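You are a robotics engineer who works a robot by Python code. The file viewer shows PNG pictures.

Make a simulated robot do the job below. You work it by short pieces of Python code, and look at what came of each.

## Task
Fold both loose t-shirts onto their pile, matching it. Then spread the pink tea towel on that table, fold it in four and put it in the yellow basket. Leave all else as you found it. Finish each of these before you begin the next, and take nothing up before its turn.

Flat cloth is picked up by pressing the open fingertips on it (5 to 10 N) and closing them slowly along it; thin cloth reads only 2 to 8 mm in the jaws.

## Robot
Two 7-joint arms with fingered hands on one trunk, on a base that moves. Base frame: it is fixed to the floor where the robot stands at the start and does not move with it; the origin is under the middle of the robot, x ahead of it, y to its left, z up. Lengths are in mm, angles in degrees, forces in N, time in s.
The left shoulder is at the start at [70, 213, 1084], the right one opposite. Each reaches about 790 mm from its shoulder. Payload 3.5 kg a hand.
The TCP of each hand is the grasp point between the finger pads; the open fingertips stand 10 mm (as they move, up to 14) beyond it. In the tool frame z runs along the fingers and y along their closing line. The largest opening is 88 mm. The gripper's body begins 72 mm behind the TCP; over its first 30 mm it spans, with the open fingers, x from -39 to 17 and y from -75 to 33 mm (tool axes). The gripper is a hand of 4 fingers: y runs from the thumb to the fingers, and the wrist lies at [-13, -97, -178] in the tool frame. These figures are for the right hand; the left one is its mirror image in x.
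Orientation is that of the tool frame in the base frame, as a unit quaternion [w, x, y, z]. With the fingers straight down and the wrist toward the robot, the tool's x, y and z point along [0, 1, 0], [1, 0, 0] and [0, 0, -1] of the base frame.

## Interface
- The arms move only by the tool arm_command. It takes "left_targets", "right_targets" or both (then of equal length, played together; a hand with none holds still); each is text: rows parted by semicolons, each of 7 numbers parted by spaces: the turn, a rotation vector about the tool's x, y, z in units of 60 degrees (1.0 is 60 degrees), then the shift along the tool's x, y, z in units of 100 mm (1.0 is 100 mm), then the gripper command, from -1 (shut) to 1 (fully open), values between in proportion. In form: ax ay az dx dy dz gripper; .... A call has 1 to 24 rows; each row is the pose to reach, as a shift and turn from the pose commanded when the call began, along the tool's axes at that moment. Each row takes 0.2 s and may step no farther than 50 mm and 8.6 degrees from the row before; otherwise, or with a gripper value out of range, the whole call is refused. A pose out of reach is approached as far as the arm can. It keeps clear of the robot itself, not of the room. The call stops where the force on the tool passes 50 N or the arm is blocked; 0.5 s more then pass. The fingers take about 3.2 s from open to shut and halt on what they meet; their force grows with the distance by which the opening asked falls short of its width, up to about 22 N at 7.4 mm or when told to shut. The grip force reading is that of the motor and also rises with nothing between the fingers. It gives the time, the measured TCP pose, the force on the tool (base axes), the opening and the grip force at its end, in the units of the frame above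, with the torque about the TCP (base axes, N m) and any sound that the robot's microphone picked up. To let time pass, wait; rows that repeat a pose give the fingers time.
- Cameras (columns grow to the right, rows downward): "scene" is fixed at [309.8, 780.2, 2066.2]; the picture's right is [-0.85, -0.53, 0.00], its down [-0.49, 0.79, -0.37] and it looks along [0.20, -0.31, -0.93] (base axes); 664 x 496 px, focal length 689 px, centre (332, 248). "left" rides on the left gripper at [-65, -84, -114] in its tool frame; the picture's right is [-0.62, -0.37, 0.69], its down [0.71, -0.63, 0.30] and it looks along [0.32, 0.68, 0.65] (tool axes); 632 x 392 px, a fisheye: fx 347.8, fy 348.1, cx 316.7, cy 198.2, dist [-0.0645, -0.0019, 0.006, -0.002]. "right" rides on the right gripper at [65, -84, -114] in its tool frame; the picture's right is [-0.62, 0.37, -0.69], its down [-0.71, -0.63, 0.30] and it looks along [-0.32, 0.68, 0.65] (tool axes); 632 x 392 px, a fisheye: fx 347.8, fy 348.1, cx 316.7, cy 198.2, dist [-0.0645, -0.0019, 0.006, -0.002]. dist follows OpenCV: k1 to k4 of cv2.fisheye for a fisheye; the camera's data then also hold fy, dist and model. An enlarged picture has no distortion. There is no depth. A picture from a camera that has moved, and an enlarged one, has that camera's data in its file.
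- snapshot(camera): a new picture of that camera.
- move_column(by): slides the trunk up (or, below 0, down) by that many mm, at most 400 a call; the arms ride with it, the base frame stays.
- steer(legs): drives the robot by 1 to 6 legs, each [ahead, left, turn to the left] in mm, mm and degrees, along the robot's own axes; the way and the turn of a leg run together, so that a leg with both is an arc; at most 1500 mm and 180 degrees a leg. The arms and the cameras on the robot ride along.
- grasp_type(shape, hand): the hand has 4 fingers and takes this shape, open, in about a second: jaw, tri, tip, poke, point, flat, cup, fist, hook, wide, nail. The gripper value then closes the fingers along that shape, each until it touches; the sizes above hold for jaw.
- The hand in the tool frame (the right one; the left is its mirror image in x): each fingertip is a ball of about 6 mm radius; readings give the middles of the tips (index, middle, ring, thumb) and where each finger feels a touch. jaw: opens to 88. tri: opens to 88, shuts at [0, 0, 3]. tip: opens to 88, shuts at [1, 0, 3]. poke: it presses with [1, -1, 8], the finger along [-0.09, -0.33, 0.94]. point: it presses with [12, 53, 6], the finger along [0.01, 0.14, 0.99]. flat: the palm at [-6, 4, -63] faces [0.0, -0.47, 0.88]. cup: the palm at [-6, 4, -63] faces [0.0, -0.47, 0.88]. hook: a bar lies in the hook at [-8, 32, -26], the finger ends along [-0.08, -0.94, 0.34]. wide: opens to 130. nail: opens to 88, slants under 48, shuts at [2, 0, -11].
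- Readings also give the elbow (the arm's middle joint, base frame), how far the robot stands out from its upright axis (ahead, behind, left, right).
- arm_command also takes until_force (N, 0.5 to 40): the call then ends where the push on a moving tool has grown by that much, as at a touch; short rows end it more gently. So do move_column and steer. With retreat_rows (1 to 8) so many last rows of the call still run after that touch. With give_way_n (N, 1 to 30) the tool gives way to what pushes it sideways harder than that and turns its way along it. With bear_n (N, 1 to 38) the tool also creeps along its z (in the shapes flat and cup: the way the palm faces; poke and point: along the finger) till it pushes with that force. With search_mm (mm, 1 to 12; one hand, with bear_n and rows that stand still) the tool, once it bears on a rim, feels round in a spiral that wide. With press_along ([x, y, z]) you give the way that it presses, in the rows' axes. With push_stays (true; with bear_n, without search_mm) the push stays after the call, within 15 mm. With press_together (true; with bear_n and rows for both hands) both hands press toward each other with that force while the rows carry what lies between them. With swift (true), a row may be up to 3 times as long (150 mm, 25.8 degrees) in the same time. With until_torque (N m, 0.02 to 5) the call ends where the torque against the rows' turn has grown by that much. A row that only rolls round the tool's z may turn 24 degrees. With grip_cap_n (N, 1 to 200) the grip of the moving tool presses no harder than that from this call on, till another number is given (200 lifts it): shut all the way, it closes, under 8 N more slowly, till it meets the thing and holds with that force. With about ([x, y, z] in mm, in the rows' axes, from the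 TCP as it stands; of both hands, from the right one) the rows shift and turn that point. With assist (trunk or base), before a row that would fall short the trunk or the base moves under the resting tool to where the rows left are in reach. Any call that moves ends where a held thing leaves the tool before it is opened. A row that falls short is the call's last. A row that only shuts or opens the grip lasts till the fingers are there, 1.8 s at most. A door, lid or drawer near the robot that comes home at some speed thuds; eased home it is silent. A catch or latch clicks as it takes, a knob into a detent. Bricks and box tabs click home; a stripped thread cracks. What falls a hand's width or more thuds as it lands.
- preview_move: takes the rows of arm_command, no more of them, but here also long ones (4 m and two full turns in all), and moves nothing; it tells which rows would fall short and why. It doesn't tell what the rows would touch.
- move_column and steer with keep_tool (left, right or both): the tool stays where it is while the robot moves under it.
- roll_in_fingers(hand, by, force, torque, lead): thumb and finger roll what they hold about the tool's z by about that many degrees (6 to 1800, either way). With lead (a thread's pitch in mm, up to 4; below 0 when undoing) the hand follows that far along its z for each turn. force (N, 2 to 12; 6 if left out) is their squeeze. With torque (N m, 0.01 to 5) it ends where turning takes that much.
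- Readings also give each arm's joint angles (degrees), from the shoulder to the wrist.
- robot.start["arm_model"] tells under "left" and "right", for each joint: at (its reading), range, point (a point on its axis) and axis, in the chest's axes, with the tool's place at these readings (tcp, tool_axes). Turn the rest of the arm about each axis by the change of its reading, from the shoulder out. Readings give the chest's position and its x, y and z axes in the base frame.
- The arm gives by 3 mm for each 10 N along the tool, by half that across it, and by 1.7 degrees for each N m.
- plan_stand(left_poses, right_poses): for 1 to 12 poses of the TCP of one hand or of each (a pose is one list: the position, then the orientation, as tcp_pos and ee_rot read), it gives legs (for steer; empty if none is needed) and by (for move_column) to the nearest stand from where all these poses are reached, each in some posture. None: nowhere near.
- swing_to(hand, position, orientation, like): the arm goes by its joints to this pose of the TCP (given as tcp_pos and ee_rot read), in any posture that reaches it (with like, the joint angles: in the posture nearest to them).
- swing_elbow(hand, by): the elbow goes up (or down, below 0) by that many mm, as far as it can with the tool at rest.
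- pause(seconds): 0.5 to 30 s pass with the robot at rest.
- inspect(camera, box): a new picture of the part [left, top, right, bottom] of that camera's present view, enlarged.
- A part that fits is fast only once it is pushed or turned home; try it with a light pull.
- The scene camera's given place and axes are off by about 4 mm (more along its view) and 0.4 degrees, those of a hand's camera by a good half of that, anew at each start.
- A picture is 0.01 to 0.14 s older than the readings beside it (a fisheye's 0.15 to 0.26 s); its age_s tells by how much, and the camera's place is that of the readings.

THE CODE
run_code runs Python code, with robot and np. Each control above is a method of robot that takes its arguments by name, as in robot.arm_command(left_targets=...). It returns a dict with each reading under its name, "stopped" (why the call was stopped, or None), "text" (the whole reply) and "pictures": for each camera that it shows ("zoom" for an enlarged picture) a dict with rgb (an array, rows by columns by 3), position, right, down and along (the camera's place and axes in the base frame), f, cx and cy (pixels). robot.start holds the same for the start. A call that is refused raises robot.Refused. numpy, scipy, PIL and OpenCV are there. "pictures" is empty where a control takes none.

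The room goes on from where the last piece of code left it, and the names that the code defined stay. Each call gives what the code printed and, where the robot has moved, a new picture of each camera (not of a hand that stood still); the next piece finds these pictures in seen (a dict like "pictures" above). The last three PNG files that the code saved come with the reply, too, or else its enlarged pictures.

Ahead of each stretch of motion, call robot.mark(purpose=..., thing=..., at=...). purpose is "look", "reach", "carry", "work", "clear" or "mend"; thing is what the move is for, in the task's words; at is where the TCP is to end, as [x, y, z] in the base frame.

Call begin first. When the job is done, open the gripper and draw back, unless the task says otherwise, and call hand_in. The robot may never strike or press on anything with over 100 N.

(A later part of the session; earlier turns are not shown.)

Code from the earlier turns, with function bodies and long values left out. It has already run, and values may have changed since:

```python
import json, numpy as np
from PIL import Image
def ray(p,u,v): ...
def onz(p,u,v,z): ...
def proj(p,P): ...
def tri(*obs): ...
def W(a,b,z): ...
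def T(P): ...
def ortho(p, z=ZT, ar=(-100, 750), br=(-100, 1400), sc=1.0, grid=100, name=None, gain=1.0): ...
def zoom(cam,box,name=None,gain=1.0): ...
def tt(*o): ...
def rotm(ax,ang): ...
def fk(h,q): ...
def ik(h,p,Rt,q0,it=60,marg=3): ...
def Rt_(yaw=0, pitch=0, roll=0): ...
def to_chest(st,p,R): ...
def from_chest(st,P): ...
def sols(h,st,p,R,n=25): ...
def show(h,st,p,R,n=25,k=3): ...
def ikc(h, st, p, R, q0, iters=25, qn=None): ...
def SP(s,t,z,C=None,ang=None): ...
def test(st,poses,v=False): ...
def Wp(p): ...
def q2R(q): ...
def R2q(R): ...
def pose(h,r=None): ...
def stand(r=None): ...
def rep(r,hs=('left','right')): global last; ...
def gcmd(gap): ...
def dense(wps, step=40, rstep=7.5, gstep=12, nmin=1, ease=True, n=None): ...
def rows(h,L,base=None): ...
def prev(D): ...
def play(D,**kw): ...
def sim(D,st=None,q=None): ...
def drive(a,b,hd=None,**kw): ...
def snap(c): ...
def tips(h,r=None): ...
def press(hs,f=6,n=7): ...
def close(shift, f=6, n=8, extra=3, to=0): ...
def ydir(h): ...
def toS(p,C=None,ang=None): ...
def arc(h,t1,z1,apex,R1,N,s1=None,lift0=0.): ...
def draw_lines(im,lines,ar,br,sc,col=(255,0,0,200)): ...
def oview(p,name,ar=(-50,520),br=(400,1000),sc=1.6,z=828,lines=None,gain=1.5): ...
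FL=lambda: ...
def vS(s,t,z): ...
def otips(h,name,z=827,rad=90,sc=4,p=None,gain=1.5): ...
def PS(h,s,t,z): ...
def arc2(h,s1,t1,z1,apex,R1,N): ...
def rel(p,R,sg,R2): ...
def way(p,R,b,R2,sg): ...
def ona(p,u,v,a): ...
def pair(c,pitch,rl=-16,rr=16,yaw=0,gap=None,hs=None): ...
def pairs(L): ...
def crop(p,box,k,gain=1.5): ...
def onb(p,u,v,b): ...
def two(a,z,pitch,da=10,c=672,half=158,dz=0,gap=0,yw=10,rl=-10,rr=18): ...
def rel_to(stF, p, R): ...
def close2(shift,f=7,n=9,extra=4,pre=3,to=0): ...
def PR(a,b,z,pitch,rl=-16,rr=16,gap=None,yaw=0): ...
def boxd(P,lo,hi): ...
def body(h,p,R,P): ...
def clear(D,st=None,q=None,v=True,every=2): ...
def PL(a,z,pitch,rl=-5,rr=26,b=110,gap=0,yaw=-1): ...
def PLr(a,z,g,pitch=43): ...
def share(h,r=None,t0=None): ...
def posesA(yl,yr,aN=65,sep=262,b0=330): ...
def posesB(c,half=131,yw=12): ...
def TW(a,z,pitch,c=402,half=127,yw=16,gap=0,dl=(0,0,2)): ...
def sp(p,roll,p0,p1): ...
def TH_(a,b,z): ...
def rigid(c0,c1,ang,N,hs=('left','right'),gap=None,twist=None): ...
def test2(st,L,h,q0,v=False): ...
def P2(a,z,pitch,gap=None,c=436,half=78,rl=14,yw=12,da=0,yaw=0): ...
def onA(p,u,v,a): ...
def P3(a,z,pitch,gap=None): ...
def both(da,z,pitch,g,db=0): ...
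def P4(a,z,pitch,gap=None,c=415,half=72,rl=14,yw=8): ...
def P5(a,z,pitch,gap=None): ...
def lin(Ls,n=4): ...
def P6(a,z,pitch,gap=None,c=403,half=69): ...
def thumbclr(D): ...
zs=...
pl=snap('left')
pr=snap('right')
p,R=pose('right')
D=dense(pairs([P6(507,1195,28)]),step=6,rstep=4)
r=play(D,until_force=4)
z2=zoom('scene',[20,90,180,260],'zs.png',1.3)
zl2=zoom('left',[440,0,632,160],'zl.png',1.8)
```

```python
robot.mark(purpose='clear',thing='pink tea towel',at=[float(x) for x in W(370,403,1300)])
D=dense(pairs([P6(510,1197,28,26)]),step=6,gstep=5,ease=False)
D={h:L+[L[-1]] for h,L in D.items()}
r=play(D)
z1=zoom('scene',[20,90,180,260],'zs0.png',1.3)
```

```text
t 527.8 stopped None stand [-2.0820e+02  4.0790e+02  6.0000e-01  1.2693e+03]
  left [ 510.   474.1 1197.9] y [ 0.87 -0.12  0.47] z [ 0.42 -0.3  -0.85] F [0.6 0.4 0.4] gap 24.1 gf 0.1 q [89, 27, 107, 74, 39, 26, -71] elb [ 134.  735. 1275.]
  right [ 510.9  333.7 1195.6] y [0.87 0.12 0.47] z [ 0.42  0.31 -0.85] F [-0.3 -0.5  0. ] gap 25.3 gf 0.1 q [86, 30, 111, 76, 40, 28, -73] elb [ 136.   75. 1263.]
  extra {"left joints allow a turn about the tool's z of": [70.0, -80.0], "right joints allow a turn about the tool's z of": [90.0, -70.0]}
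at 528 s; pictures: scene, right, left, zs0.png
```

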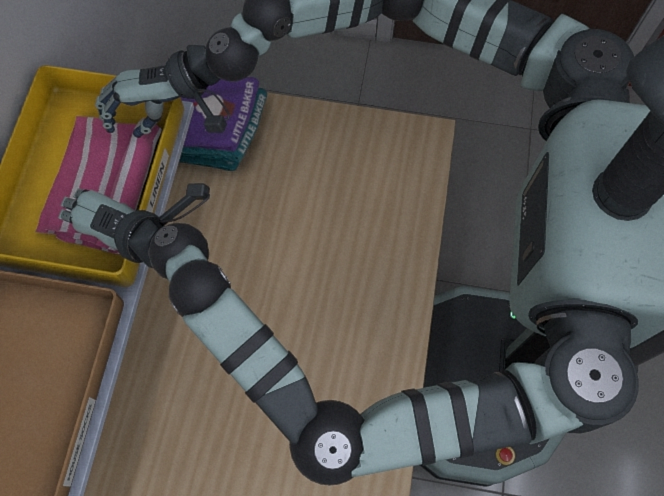

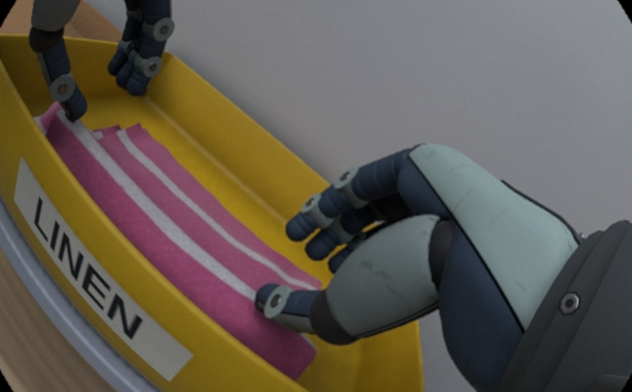

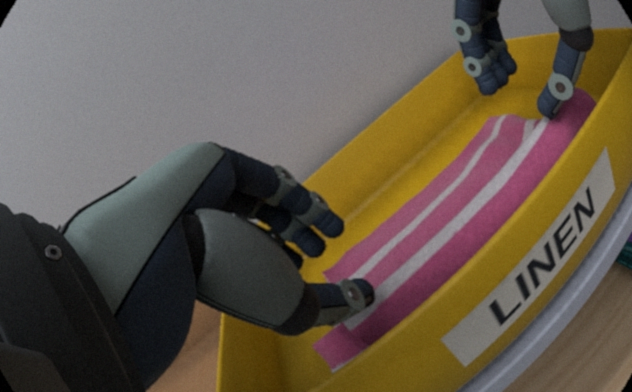

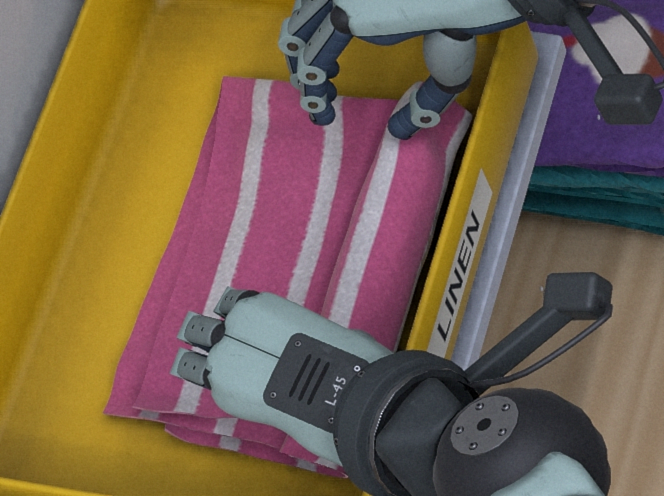

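```python
zl2=zoom('left',[300,60,632,392],'zl.png',1.8); zr2=zoom('right',[0,60,340,392],'zr.png',1.8)
zs2=zoom('scene',[90,105,180,175],'zs.png',1.4)
for uv in [(222,77),(105,413),(470,115),(440,200),(405,320),(340,475),(385,115),(410,88)]:
    print(uv,[T(onz(z1,*uv,z)).round() for z in (1145,1160)])
print(tips('left'),tips('right'))
```

```text
(222, 77) [array([ 616.,  300., 1145.]), array([ 608.,  309., 1160.])]
(105, 413) [array([ 614.,  497., 1145.]), array([ 607.,  503., 1160.])]
(470, 115) [array([ 479.,  301., 1145.]), array([ 474.,  309., 1160.])]
(440, 200) [array([ 482.,  353., 1145.]), array([ 476.,  361., 1160.])]
(405, 320) [array([ 481.,  423., 1145.]), array([ 475.,  429., 1160.])]
(340, 475) [array([ 490.,  510., 1145.]), array([ 484.,  515., 1160.])]
(385, 115) [array([ 524.,  309., 1145.]), array([ 517.,  317., 1160.])]
(410, 88) [array([ 515.,  290., 1145.]), array([ 509.,  299., 1160.])]
[[ 527.13477655  465.6519683  1204.66143499]
 [ 530.00155331  479.18489203 1202.3073818 ]
 [ 532.90466241  493.29877021 1202.57271248]
 [ 494.24981173  475.58995107 1186.10030391]] [[ 526.85266868  341.36157307 1202.38052476]
 [ 531.45327111  328.22418136 1199.83034901]
 [ 534.38910966  313.81825581 1200.45497768]
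 [ 493.92354335  332.69265832 1184.17907915]]
at 528 s; pictures: zl.png, zr.png, zs.png
```

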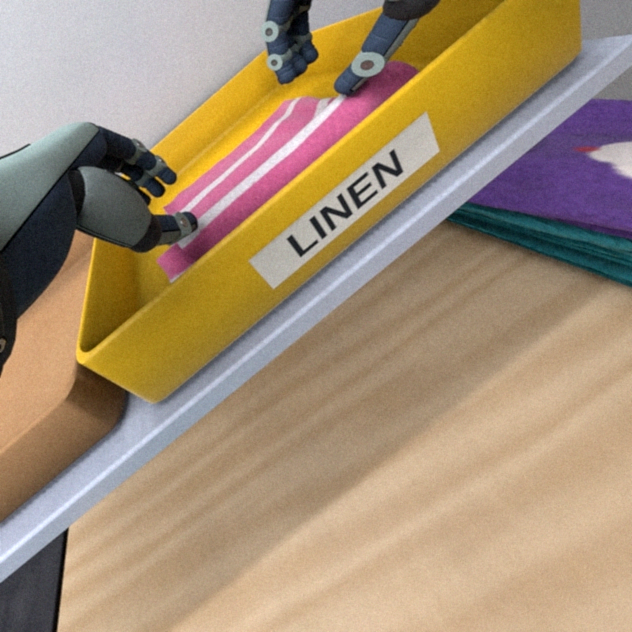

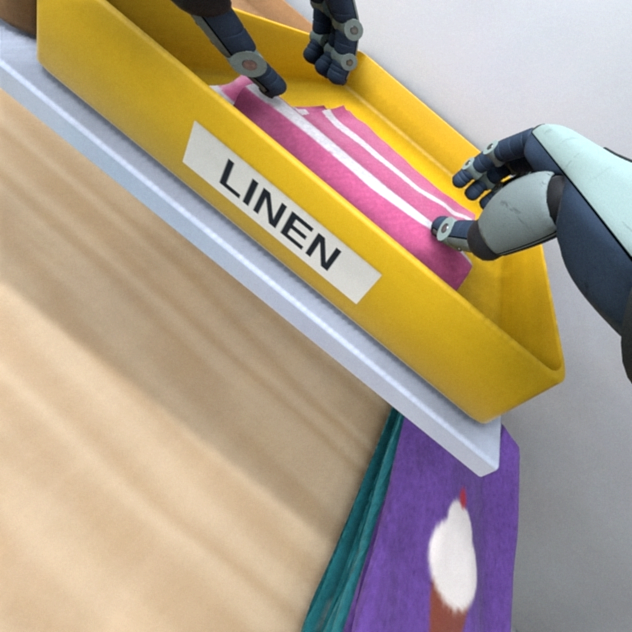

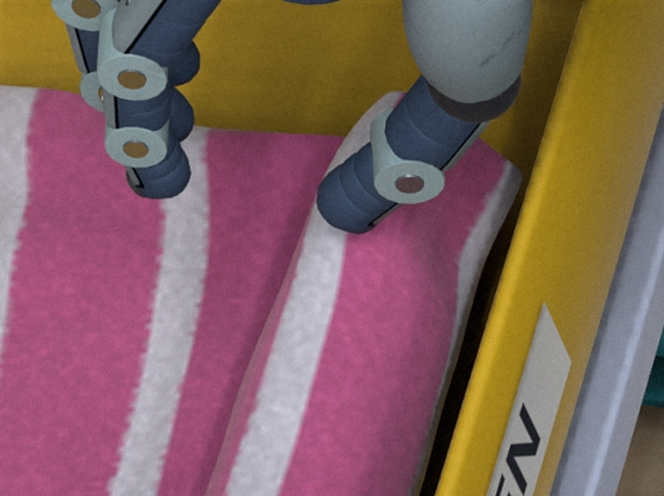

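```python
def P7(a,z,pitch,gap=None): return P6(a,z,pitch,gap,c=401,half=64)
Dt=dense(pairs([P6(518,1208,28,22),P7(556,1196,30,14),P7(568,1172,30),P7(568,1156,30),P7(594,1156,30)]),step=10,gstep=5)
prev(Dt)
def rimclr(D):
    for h,L in D.items():
        sg=1 if h=='right' else -1; m=np.full(4,99.)
        for p,R,g in L:
            o=g/2
            th=np.array([[0,-13-o,3],[0,-20-o*.8,-13],[0,-36-o*.5,-33],[0,-47,-75]],float); th=np.vstack([np.linspace(th[i],th[i+1],6) for i in range(3)])
            heel=np.array([[x*sg,y,z] for x in (-39,17) for y,z in ((-57,-72),(-75,-102))],float)
            wr=np.linspace([-11*sg,-45,-115],[-13*sg,-97,-178],5); cam=np.array([[65*sg,-84,-114]])
            for i,(pts,rad) in enumerate([(th,0),(heel,0),(wr,40),(cam,20)]):
                P=pts@R.T+p
                d=min(boxd(P,[452,245,1130],[462,560,1193]).min(),boxd(P,[452,243,1130],[675,253,1193]).min(),boxd(P,[452,550,1130],[675,560,1193]).min())-rad
                m[i]=min(m[i],d)
        print(h,'thumb heel wrist cam',m.round())
rimclr(Dt)
q=clear(Dt,every=4)
```

```text
preview N 13 : every row is in reach
left fingertips at the last pose, as now bent (base frame): [[892.0, 641.0, 1164.0], [890.0, 655.0, 1162.0], [887.0, 669.0, 1161.0], [858.0, 637.0, 1144.0]]
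right fingertips at the last pose, as now bent (base frame): [[935.0, 535.0, 1163.0], [944.0, 524.0, 1160.0], [952.0, 513.0, 1161.0], [909.0, 514.0, 1144.0]]
left thumb heel wrist cam [15.  7.  1. 11.]
right thumb heel wrist cam [14.  7. -1.  9.]
left 0 [ 512.  474. 1203.] [ 91.  26. 104.  70.  38.  23. -70.] elb [ 133.  727. 1284.] wr [ 356.  552. 1306.] e 0 m 43 clr 9 17 zmin 1202
left 4 [ 549.  468. 1201.] [ 95.  19.  93.  56.  31.  14. -69.] elb [ 143.  692. 1300.] wr [ 391.  546. 1301.] e 0 m 42 clr 8 17 zmin 1201
left 8 [ 568.  467. 1164.] [ 93.  15.  86.  48.  23.  10. -68.] elb [ 148.  673. 1287.] wr [ 409.  545. 1262.] e 0 m 38 clr -2 13 zmin 1164
left 12 [ 594.  467. 1157.] [ 93.   5.  79.  27.  20.  -3. -66.] elb [ 153.  619. 1283.] wr [ 435.  545. 1255.] e 0 m 25 clr -4 11 zmin 1157
right 0 [ 513.  334. 1201.] [ 89.  28. 107.  72.  39.  25. -72.] elb [ 135.   82. 1275.] wr [ 357.  256. 1304.] e 0 m 40 clr 7 17 zmin 1200
right 4 [ 549.  337. 1199.] [ 95.  22.  95.  59.  31.  16. -70.] elb [ 144.  111. 1295.] wr [ 391.  259. 1299.] e 0 m 45 clr 6 17 zmin 1199
right 8 [ 568.  337. 1162.] [ 93.  19.  88.  51.  24.  11. -69.] elb [ 150.  128. 1283.] wr [ 409.  259. 1260.] e 0 m 42 clr -2 13 zmin 1162
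right 12 [ 594.  337. 1155.] [ 93.  10.  82.  33.  21.   0. -68.] elb [ 157.  175. 1282.] wr [ 435.  259. 1253.] e 0 m 31 clr -6 11 zmin 1155
at 528 s; pictures: scene
```

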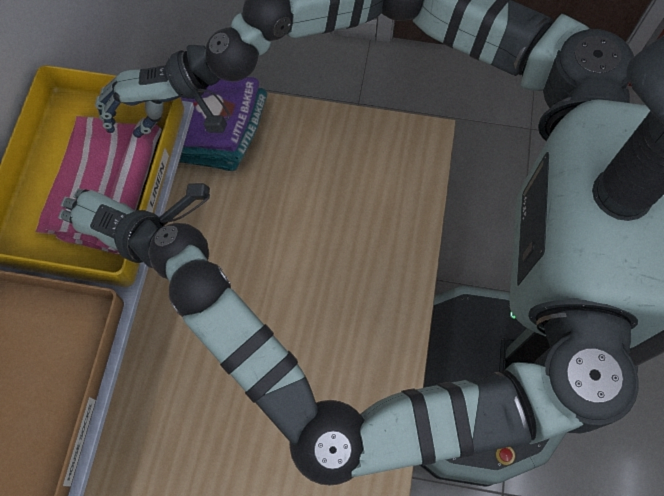

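```python
Dt=dense(pairs([P6(518,1208,27,22),P7(553,1198,25,20),P7(564,1176,24),P7(564,1157,24),P7(587,1157,24)]),step=10,gstep=5)
r=prev(Dt); rimclr(Dt)
if 'every row is in reach' in r['text']:
    robot.mark(purpose='mend',thing='pink tea towel',at=[float(x) for x in W(587,401,1160)])
    D=dense(pairs([P6(518,1208,27,22),P7(553,1198,25,20),P7(564,1174,24)]),step=13,gstep=5)
    r=play(D)
    D=dense(pairs([P7(564,1154,24)]),step=2.5,ease=False)
    r=play(D,until_force=1.5)
    print(tips('left'),tips('right')); print({k:v for k,v in r.items() if 'touch' in k})
    z1=zoom('scene',[20,90,180,260],'zs.png',1.3)
    zl2=zoom('left',[440,0,632,160],'zl.png',1.8); zr2=zoom('right',[0,0,192,160],'zr.png',1.8)
```

```text
preview N 13 : every row is in reach
left fingertips at the last pose, as now bent (base frame): [[886.0, 638.0, 1163.0], [884.0, 652.0, 1161.0], [881.0, 666.0, 1160.0], [851.0, 634.0, 1147.0]]
right fingertips at the last pose, as now bent (base frame): [[929.0, 533.0, 1162.0], [938.0, 522.0, 1159.0], [946.0, 510.0, 1159.0], [902.0, 511.0, 1146.0]]
left thumb heel wrist cam [15. 18. 12. 26.]
right thumb heel wrist cam [14. 16. 10. 24.]
t 530.3 stopped None stand [-2.0820e+02  4.0790e+02  6.0000e-01  1.2693e+03]
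  left [ 564.3  467.1 1175.3] y [ 0.9  -0.13  0.41] z [ 0.36 -0.3  -0.89] F [0.4 0.3 0.2] gap 20.1 gf 0.1 q [92, 13, 103, 44, 37, 13, -78] elb [ 153.  664. 1288.]
  right [ 564.6  336.9 1173.8] y [0.9  0.13 0.4 ] z [ 0.35  0.29 -0.89] F [-0.3 -0.7  0. ] gap 20.1 gf 0.2 q [90, 17, 107, 47, 39, 15, -81] elb [ 155.  138. 1280.]
  extra {"left joints allow a turn about the tool's z of": [30.0, -50.0], "right joints allow a turn about the tool's z of": [60.0, -30.0]}
t 532.7 stopped stopped in row 9 (left hand): the force on the tool changed by as much as was asked; the commanded pose now lies on the row's line, as far along as the tool got stand [-2.0820e+02  4.0790e+02  6.0000e-01  1.2784e+03]
  left [ 564.3  466.8 1158.3] y [ 0.91 -0.12  0.4 ] z [ 0.35 -0.29 -0.89] F [0.3 0.3 0.8] gap 20.1 gf 0.0 q [88, 13, 107, 44, 36, 16, -82] elb [ 153.  665. 1276.]
  right [ 564.   337.3 1155.5] y [0.91 0.12 0.4 ] z [ 0.36  0.29 -0.89] F [-0.4 -0.6  0. ] gap 20.7 gf 0.1 q [86, 18, 110, 49, 36, 18, -84] elb [ 155.  135. 1268.]
  extra {"left joints allow a turn about the tool's z of": [30.0, -50.0], "right joints allow a turn about the tool's z of": [60.0, -30.0], 'stopped in row 9 (left hand)': "the force on the tool changed by as much as was asked; the commanded pose now lies on the row's line, as far along as the tool got"}
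[[ 579.19605453  458.88172842 1161.84079505]
 [ 581.35470923  472.68419299 1159.93234498]
 [ 584.98891198  486.36192733 1159.8859369 ]
 [ 550.59416136  468.09021776 1148.61447918]] [[ 579.37562421  344.17067611 1160.09415415]
 [ 581.67970386  331.75271041 1156.93577719]
 [ 583.05045953  317.49831046 1156.17873642]
 [ 549.45735874  336.11133498 1146.00038206]]
{}
at 533 s; pictures: scene, right, left, zs.png, zl.png, zr.png
```

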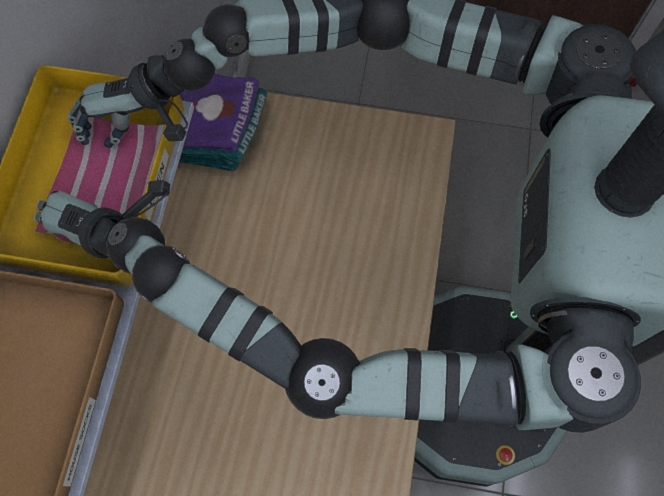

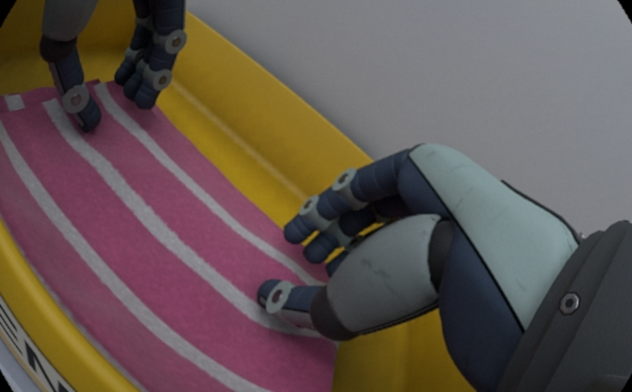

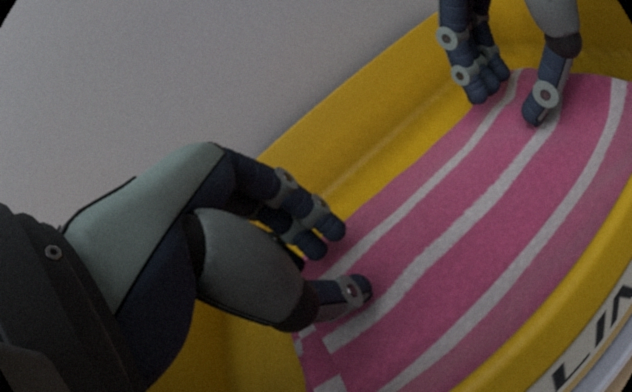

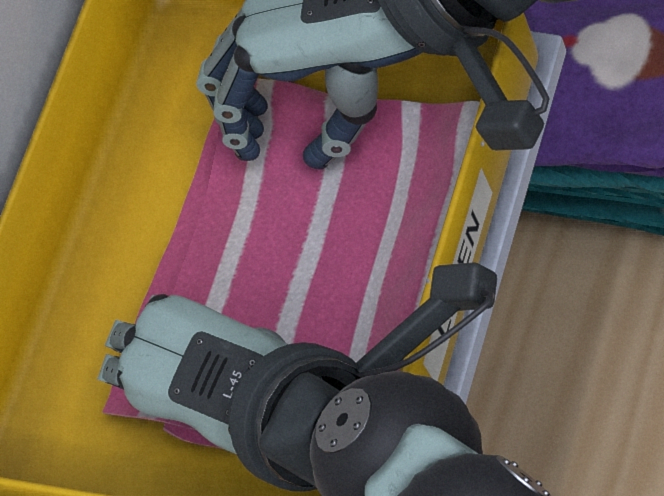

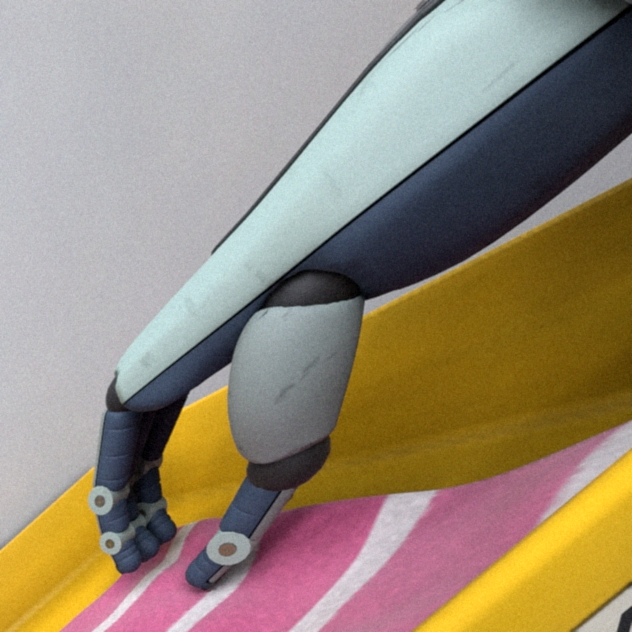

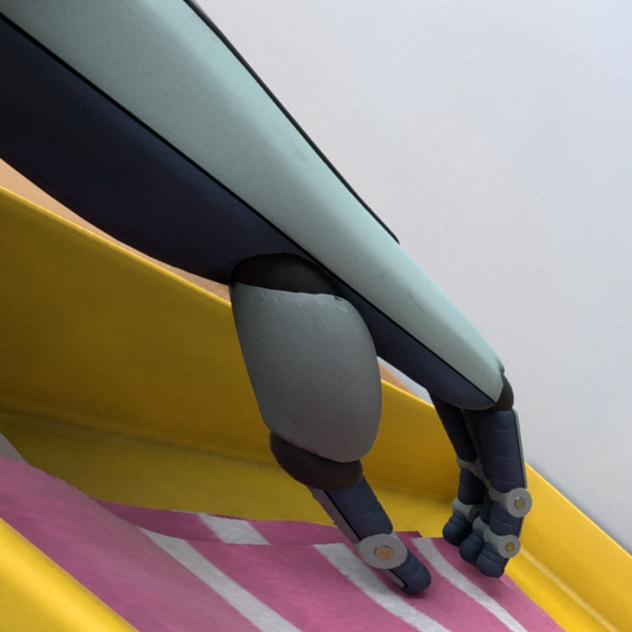

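```python
for uv in [(478,101),(445,215),(420,103),(222,80),(105,413)]:
    print(uv,[T(onz(z1,*uv,z)).round() for z in (1145,1160,1175)])
D={}
for h in ('left','right'):
    p,R=pose(h)
    D[h]=[(p,R,20)]*4+[(p+np.array([s,0,0]),R,20) for s in (2,5,9,13,17,20,23,25)]
r=prev(D)
if 'every row is in reach' in r['text']:
    r=play(D,bear_n=2.5,press_along=[0,-0.4,0.9])
    z1=zoom('scene',[20,90,180,260],'zs.png',1.3)
    zl2=zoom('left',[440,0,632,160],'zl.png',1.8); zr2=zoom('right',[0,0,192,160],'zr.png',1.8)
```

```text
(478, 101) [array([ 477.,  292., 1145.]), array([ 472.,  300., 1160.]), array([ 466.,  309., 1175.])]
(445, 215) [array([ 477.,  361., 1145.]), array([ 471.,  368., 1160.]), array([ 465.,  376., 1175.])]
(420, 103) [array([ 507.,  298., 1145.]), array([ 501.,  307., 1160.]), array([ 495.,  315., 1175.])]
(222, 80) [array([ 615.,  302., 1145.]), array([ 607.,  311., 1160.]), array([ 599.,  319., 1175.])]
(105, 413) [array([ 614.,  497., 1145.]), array([ 607.,  503., 1160.]), array([ 599.,  508., 1175.])]
preview N 12 : every row is in reach
left fingertips at the last pose, as now bent (base frame): [[885.0, 638.0, 1162.0], [883.0, 652.0, 1160.0], [880.0, 666.0, 1160.0], [855.0, 636.0, 1148.0]]
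right fingertips at the last pose, as now bent (base frame): [[929.0, 532.0, 1160.0], [937.0, 521.0, 1157.0], [944.0, 509.0, 1157.0], [905.0, 513.0, 1146.0]]
t 536.0 stopped None stand [-2.0820e+02  4.0790e+02  6.0000e-01  1.2792e+03]
  left [ 589.7  466.  1159.9] y [ 0.91 -0.12  0.41] z [ 0.36 -0.29 -0.89] F [-0.4  0.7  3.7] gap 20.1 gf 0.0 q [94, -3, 90, 11, 31, -6, -78] elb [ 153.  580. 1298.]
  right [ 588.9  338.  1154. ] y [0.91 0.12 0.41] z [ 0.36  0.29 -0.89] F [-1.  -0.3  2.6] gap 21.9 gf 0.1 q [89, 8, 107, 27, 34, 8, -89] elb [ 161.  185. 1284.]
  extra {"left joints allow a turn about the tool's z of": [10.0, -10.0], "right joints allow a turn about the tool's z of": [40.0, -10.0]}
at 536 s; pictures: scene, right, left, zs.png, zl.png, zr.png
```

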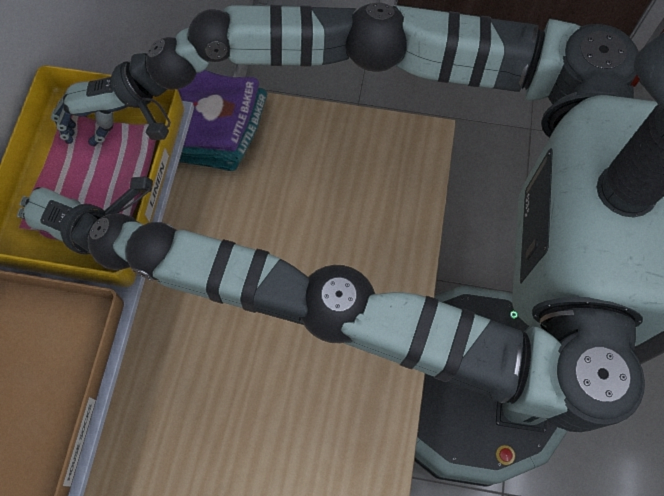

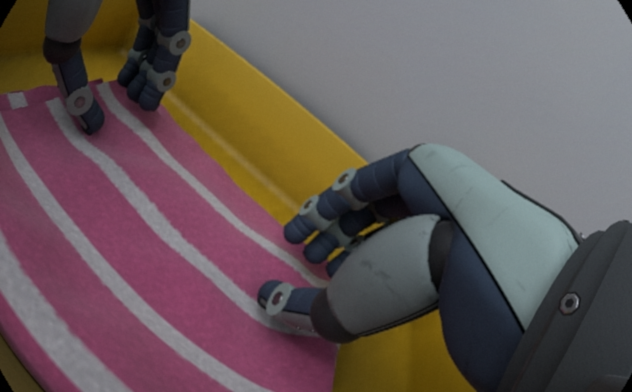

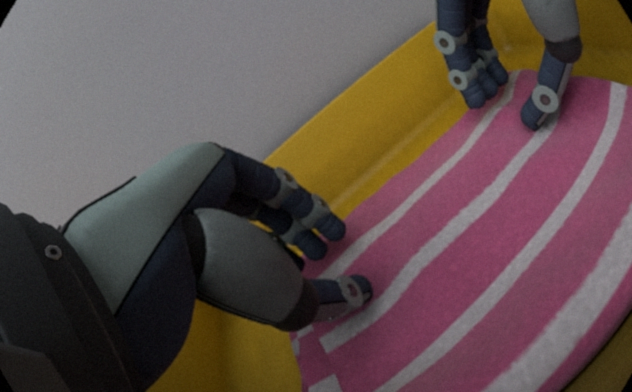

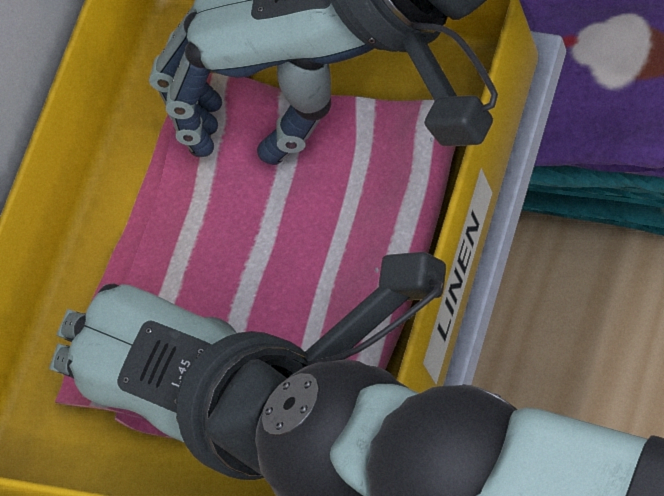

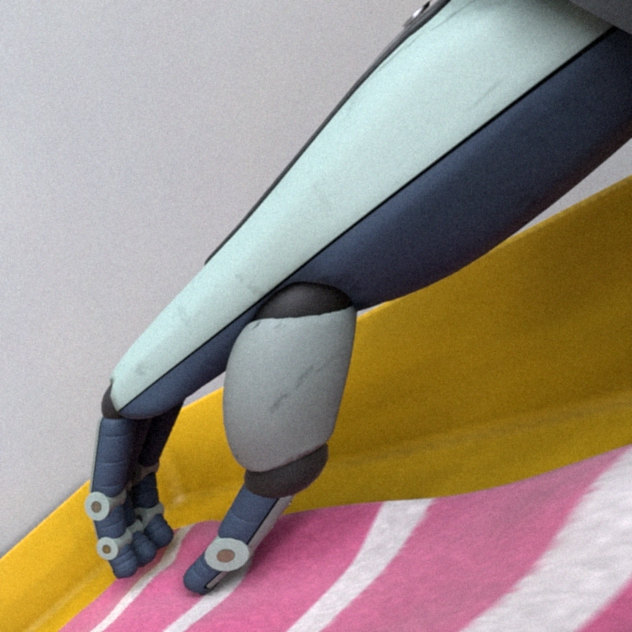

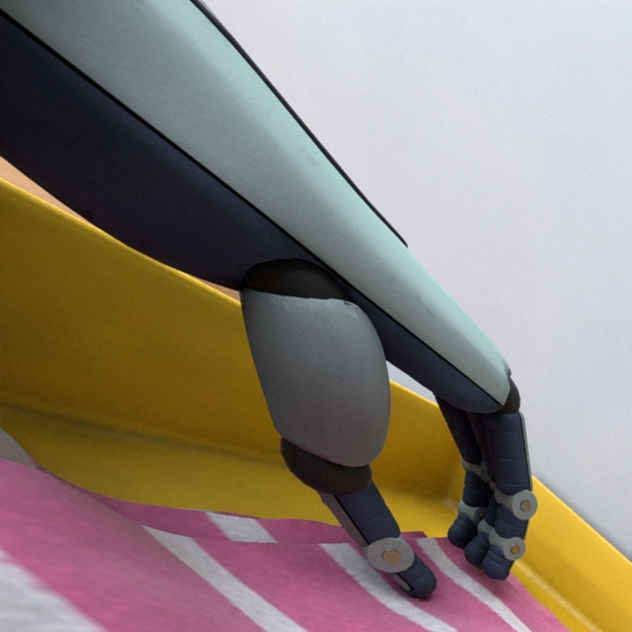

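```python
robot.mark(purpose='clear',thing='pink tea towel',at=[float(x) for x in W(350,401,1290)])
D=dense(pairs([P7(584,1180,24,21),P7(560,1228,27,30),P6(480,1275,38,58,c=403,half=85),P6(350,1290,52,88,c=405,half=115)]),step=26,gstep=5.5)
r=prev(D); rimclr(D)
if 'every row is in reach' in r['text']:
    r=play(D)
    z1=zoom('scene',[0,50,230,300],'zs.png',1.3)
    zl2=zoom('left',[330,110,632,392],'zl.png',1.6); zr2=zoom('right',[0,110,330,392],'zr.png',1.6)
```

```text
preview N 14 : every row is in reach
left fingertips at the last pose, as now bent (base frame): [[639.0, 597.0, 1299.0], [638.0, 611.0, 1297.0], [635.0, 625.0, 1298.0], [619.0, 597.0, 1273.0]]
right fingertips at the last pose, as now bent (base frame): [[721.0, 395.0, 1296.0], [731.0, 385.0, 1294.0], [738.0, 373.0, 1294.0], [707.0, 380.0, 1270.0]]
left thumb heel wrist cam [53. 20. 27. 38.]
right thumb heel wrist cam [51. 20. 24. 34.]
t 540.1 stopped None stand [-2.0820e+02  4.0790e+02  6.0000e-01  1.2792e+03]
  left [ 348.6  522.3 1288.1] y [ 0.62 -0.09  0.78] z [ 0.72 -0.35 -0.6 ] F [0.7 0.8 0.3] gap 86.5 gf 0.0 q [94, 60, 98, 129, 19, 48, -67] elb [  29.  864. 1297.]
  right [ 348.5  288.8 1284.9] y [0.61 0.09 0.79] z [ 0.73  0.35 -0.59] F [-0.1 -1.4  0.1] gap 87.7 gf 0.0 q [78, 61, 117, 130, 22, 48, -73] elb [  32.  -48. 1257.]
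  extra {"left joints allow a turn about the tool's z of": [190.0, -10.0], "right joints allow a turn about the tool's z of": [10.0, -120.0]}
at 540 s; pictures: scene, right, left, zs.png, zl.png, zr.png
```

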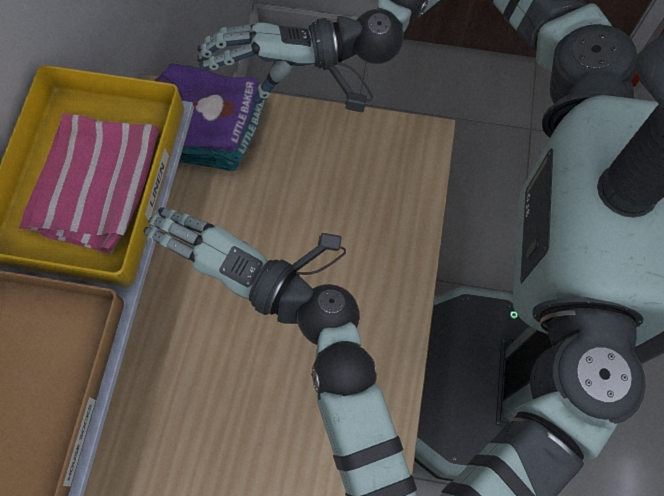

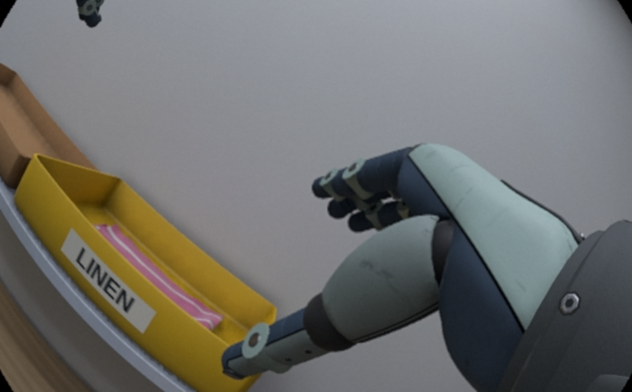

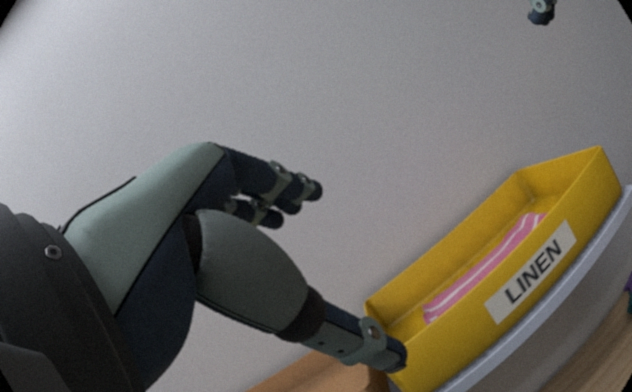

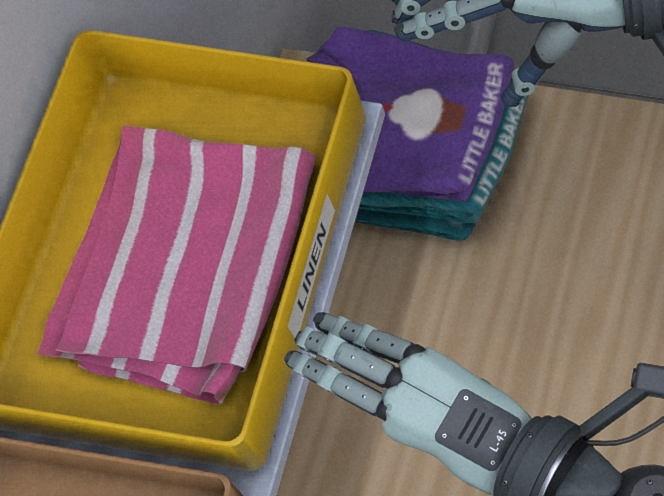

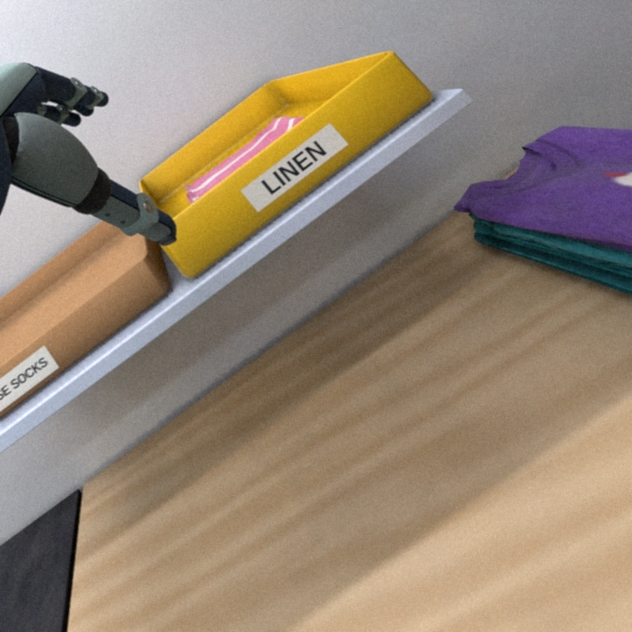

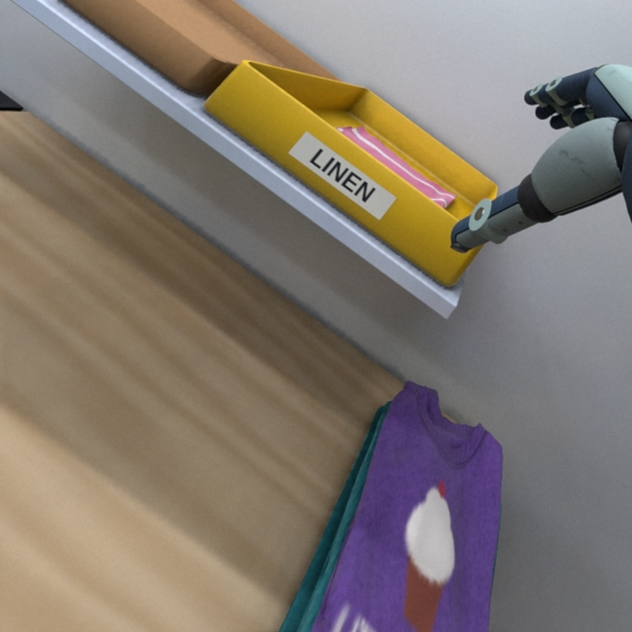

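```python
for uv in [(123,127),(314,153),(222,402),(38,354)]:
    print(uv,T(onz(z1,*uv,1148)).round())
p0=robot.start['pictures']['scene']; ps=snap('scene')
Image.fromarray(np.hstack([p0['rgb'],ps['rgb']])).resize((1660,620),Image.LANCZOS).save('cmp.png')
zp=zoom('right',[0,250,420,392],'zr.png',1.6)
zq=zoom('scene',[140,45,290,185],'zs.png',1.5)
```

```text
(123, 127) [ 637.  302. 1148.]
(314, 153) [ 484.  299. 1148.]
(222, 402) [ 495.  512. 1148.]
(38, 354) [ 639.  498. 1148.]
at 540 s; pictures: cmp.png, zr.png, zs.png
```

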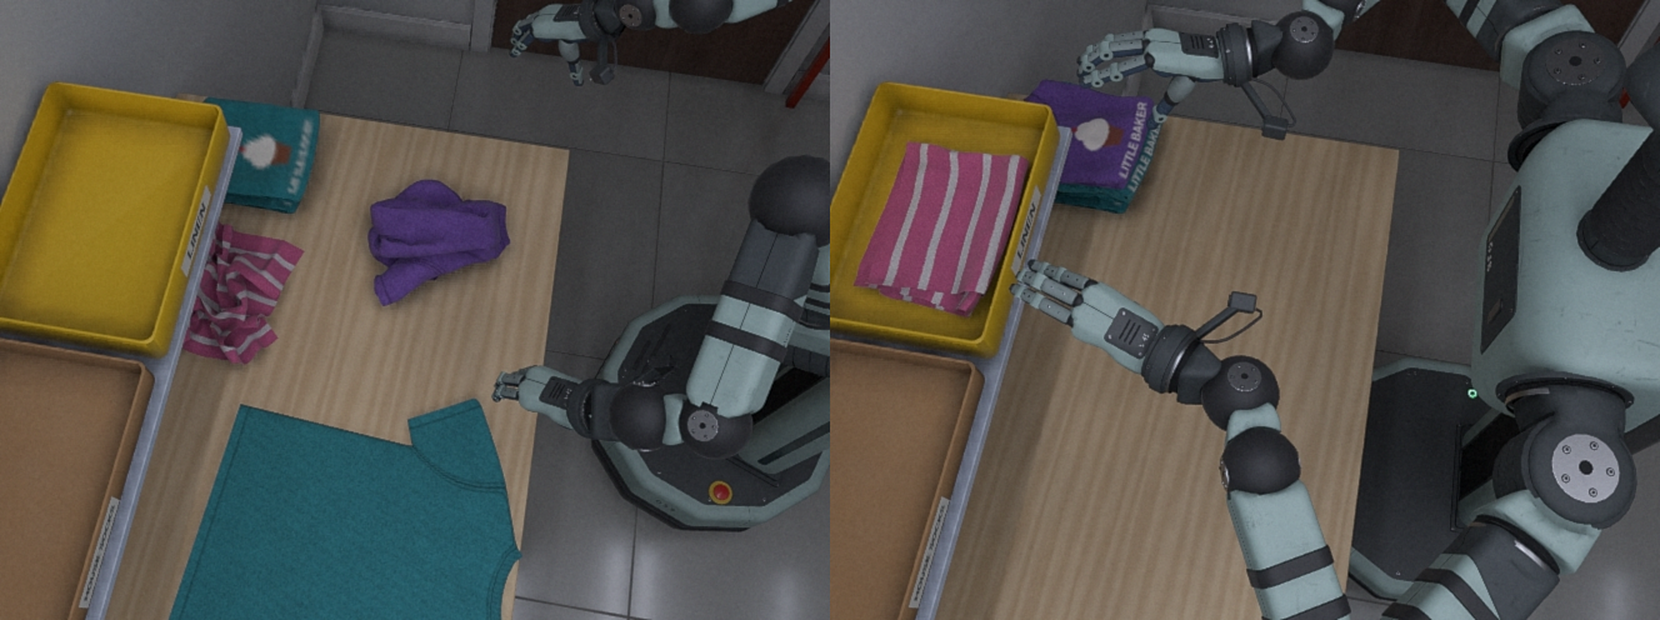

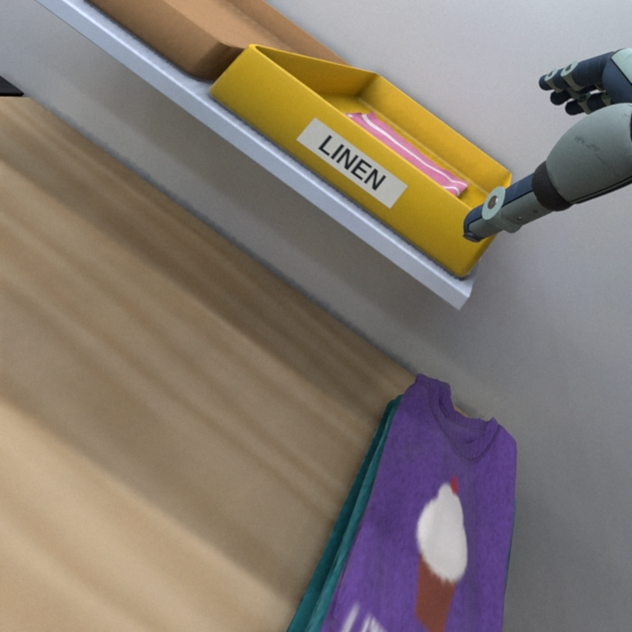

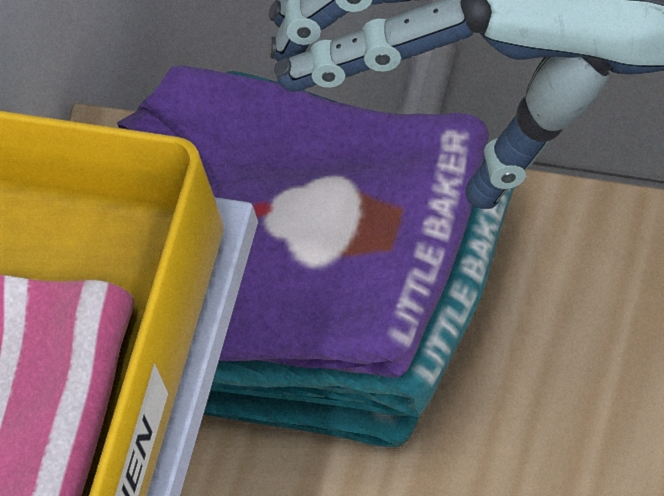

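Request:
hand_in()

```text
Handed in.
```

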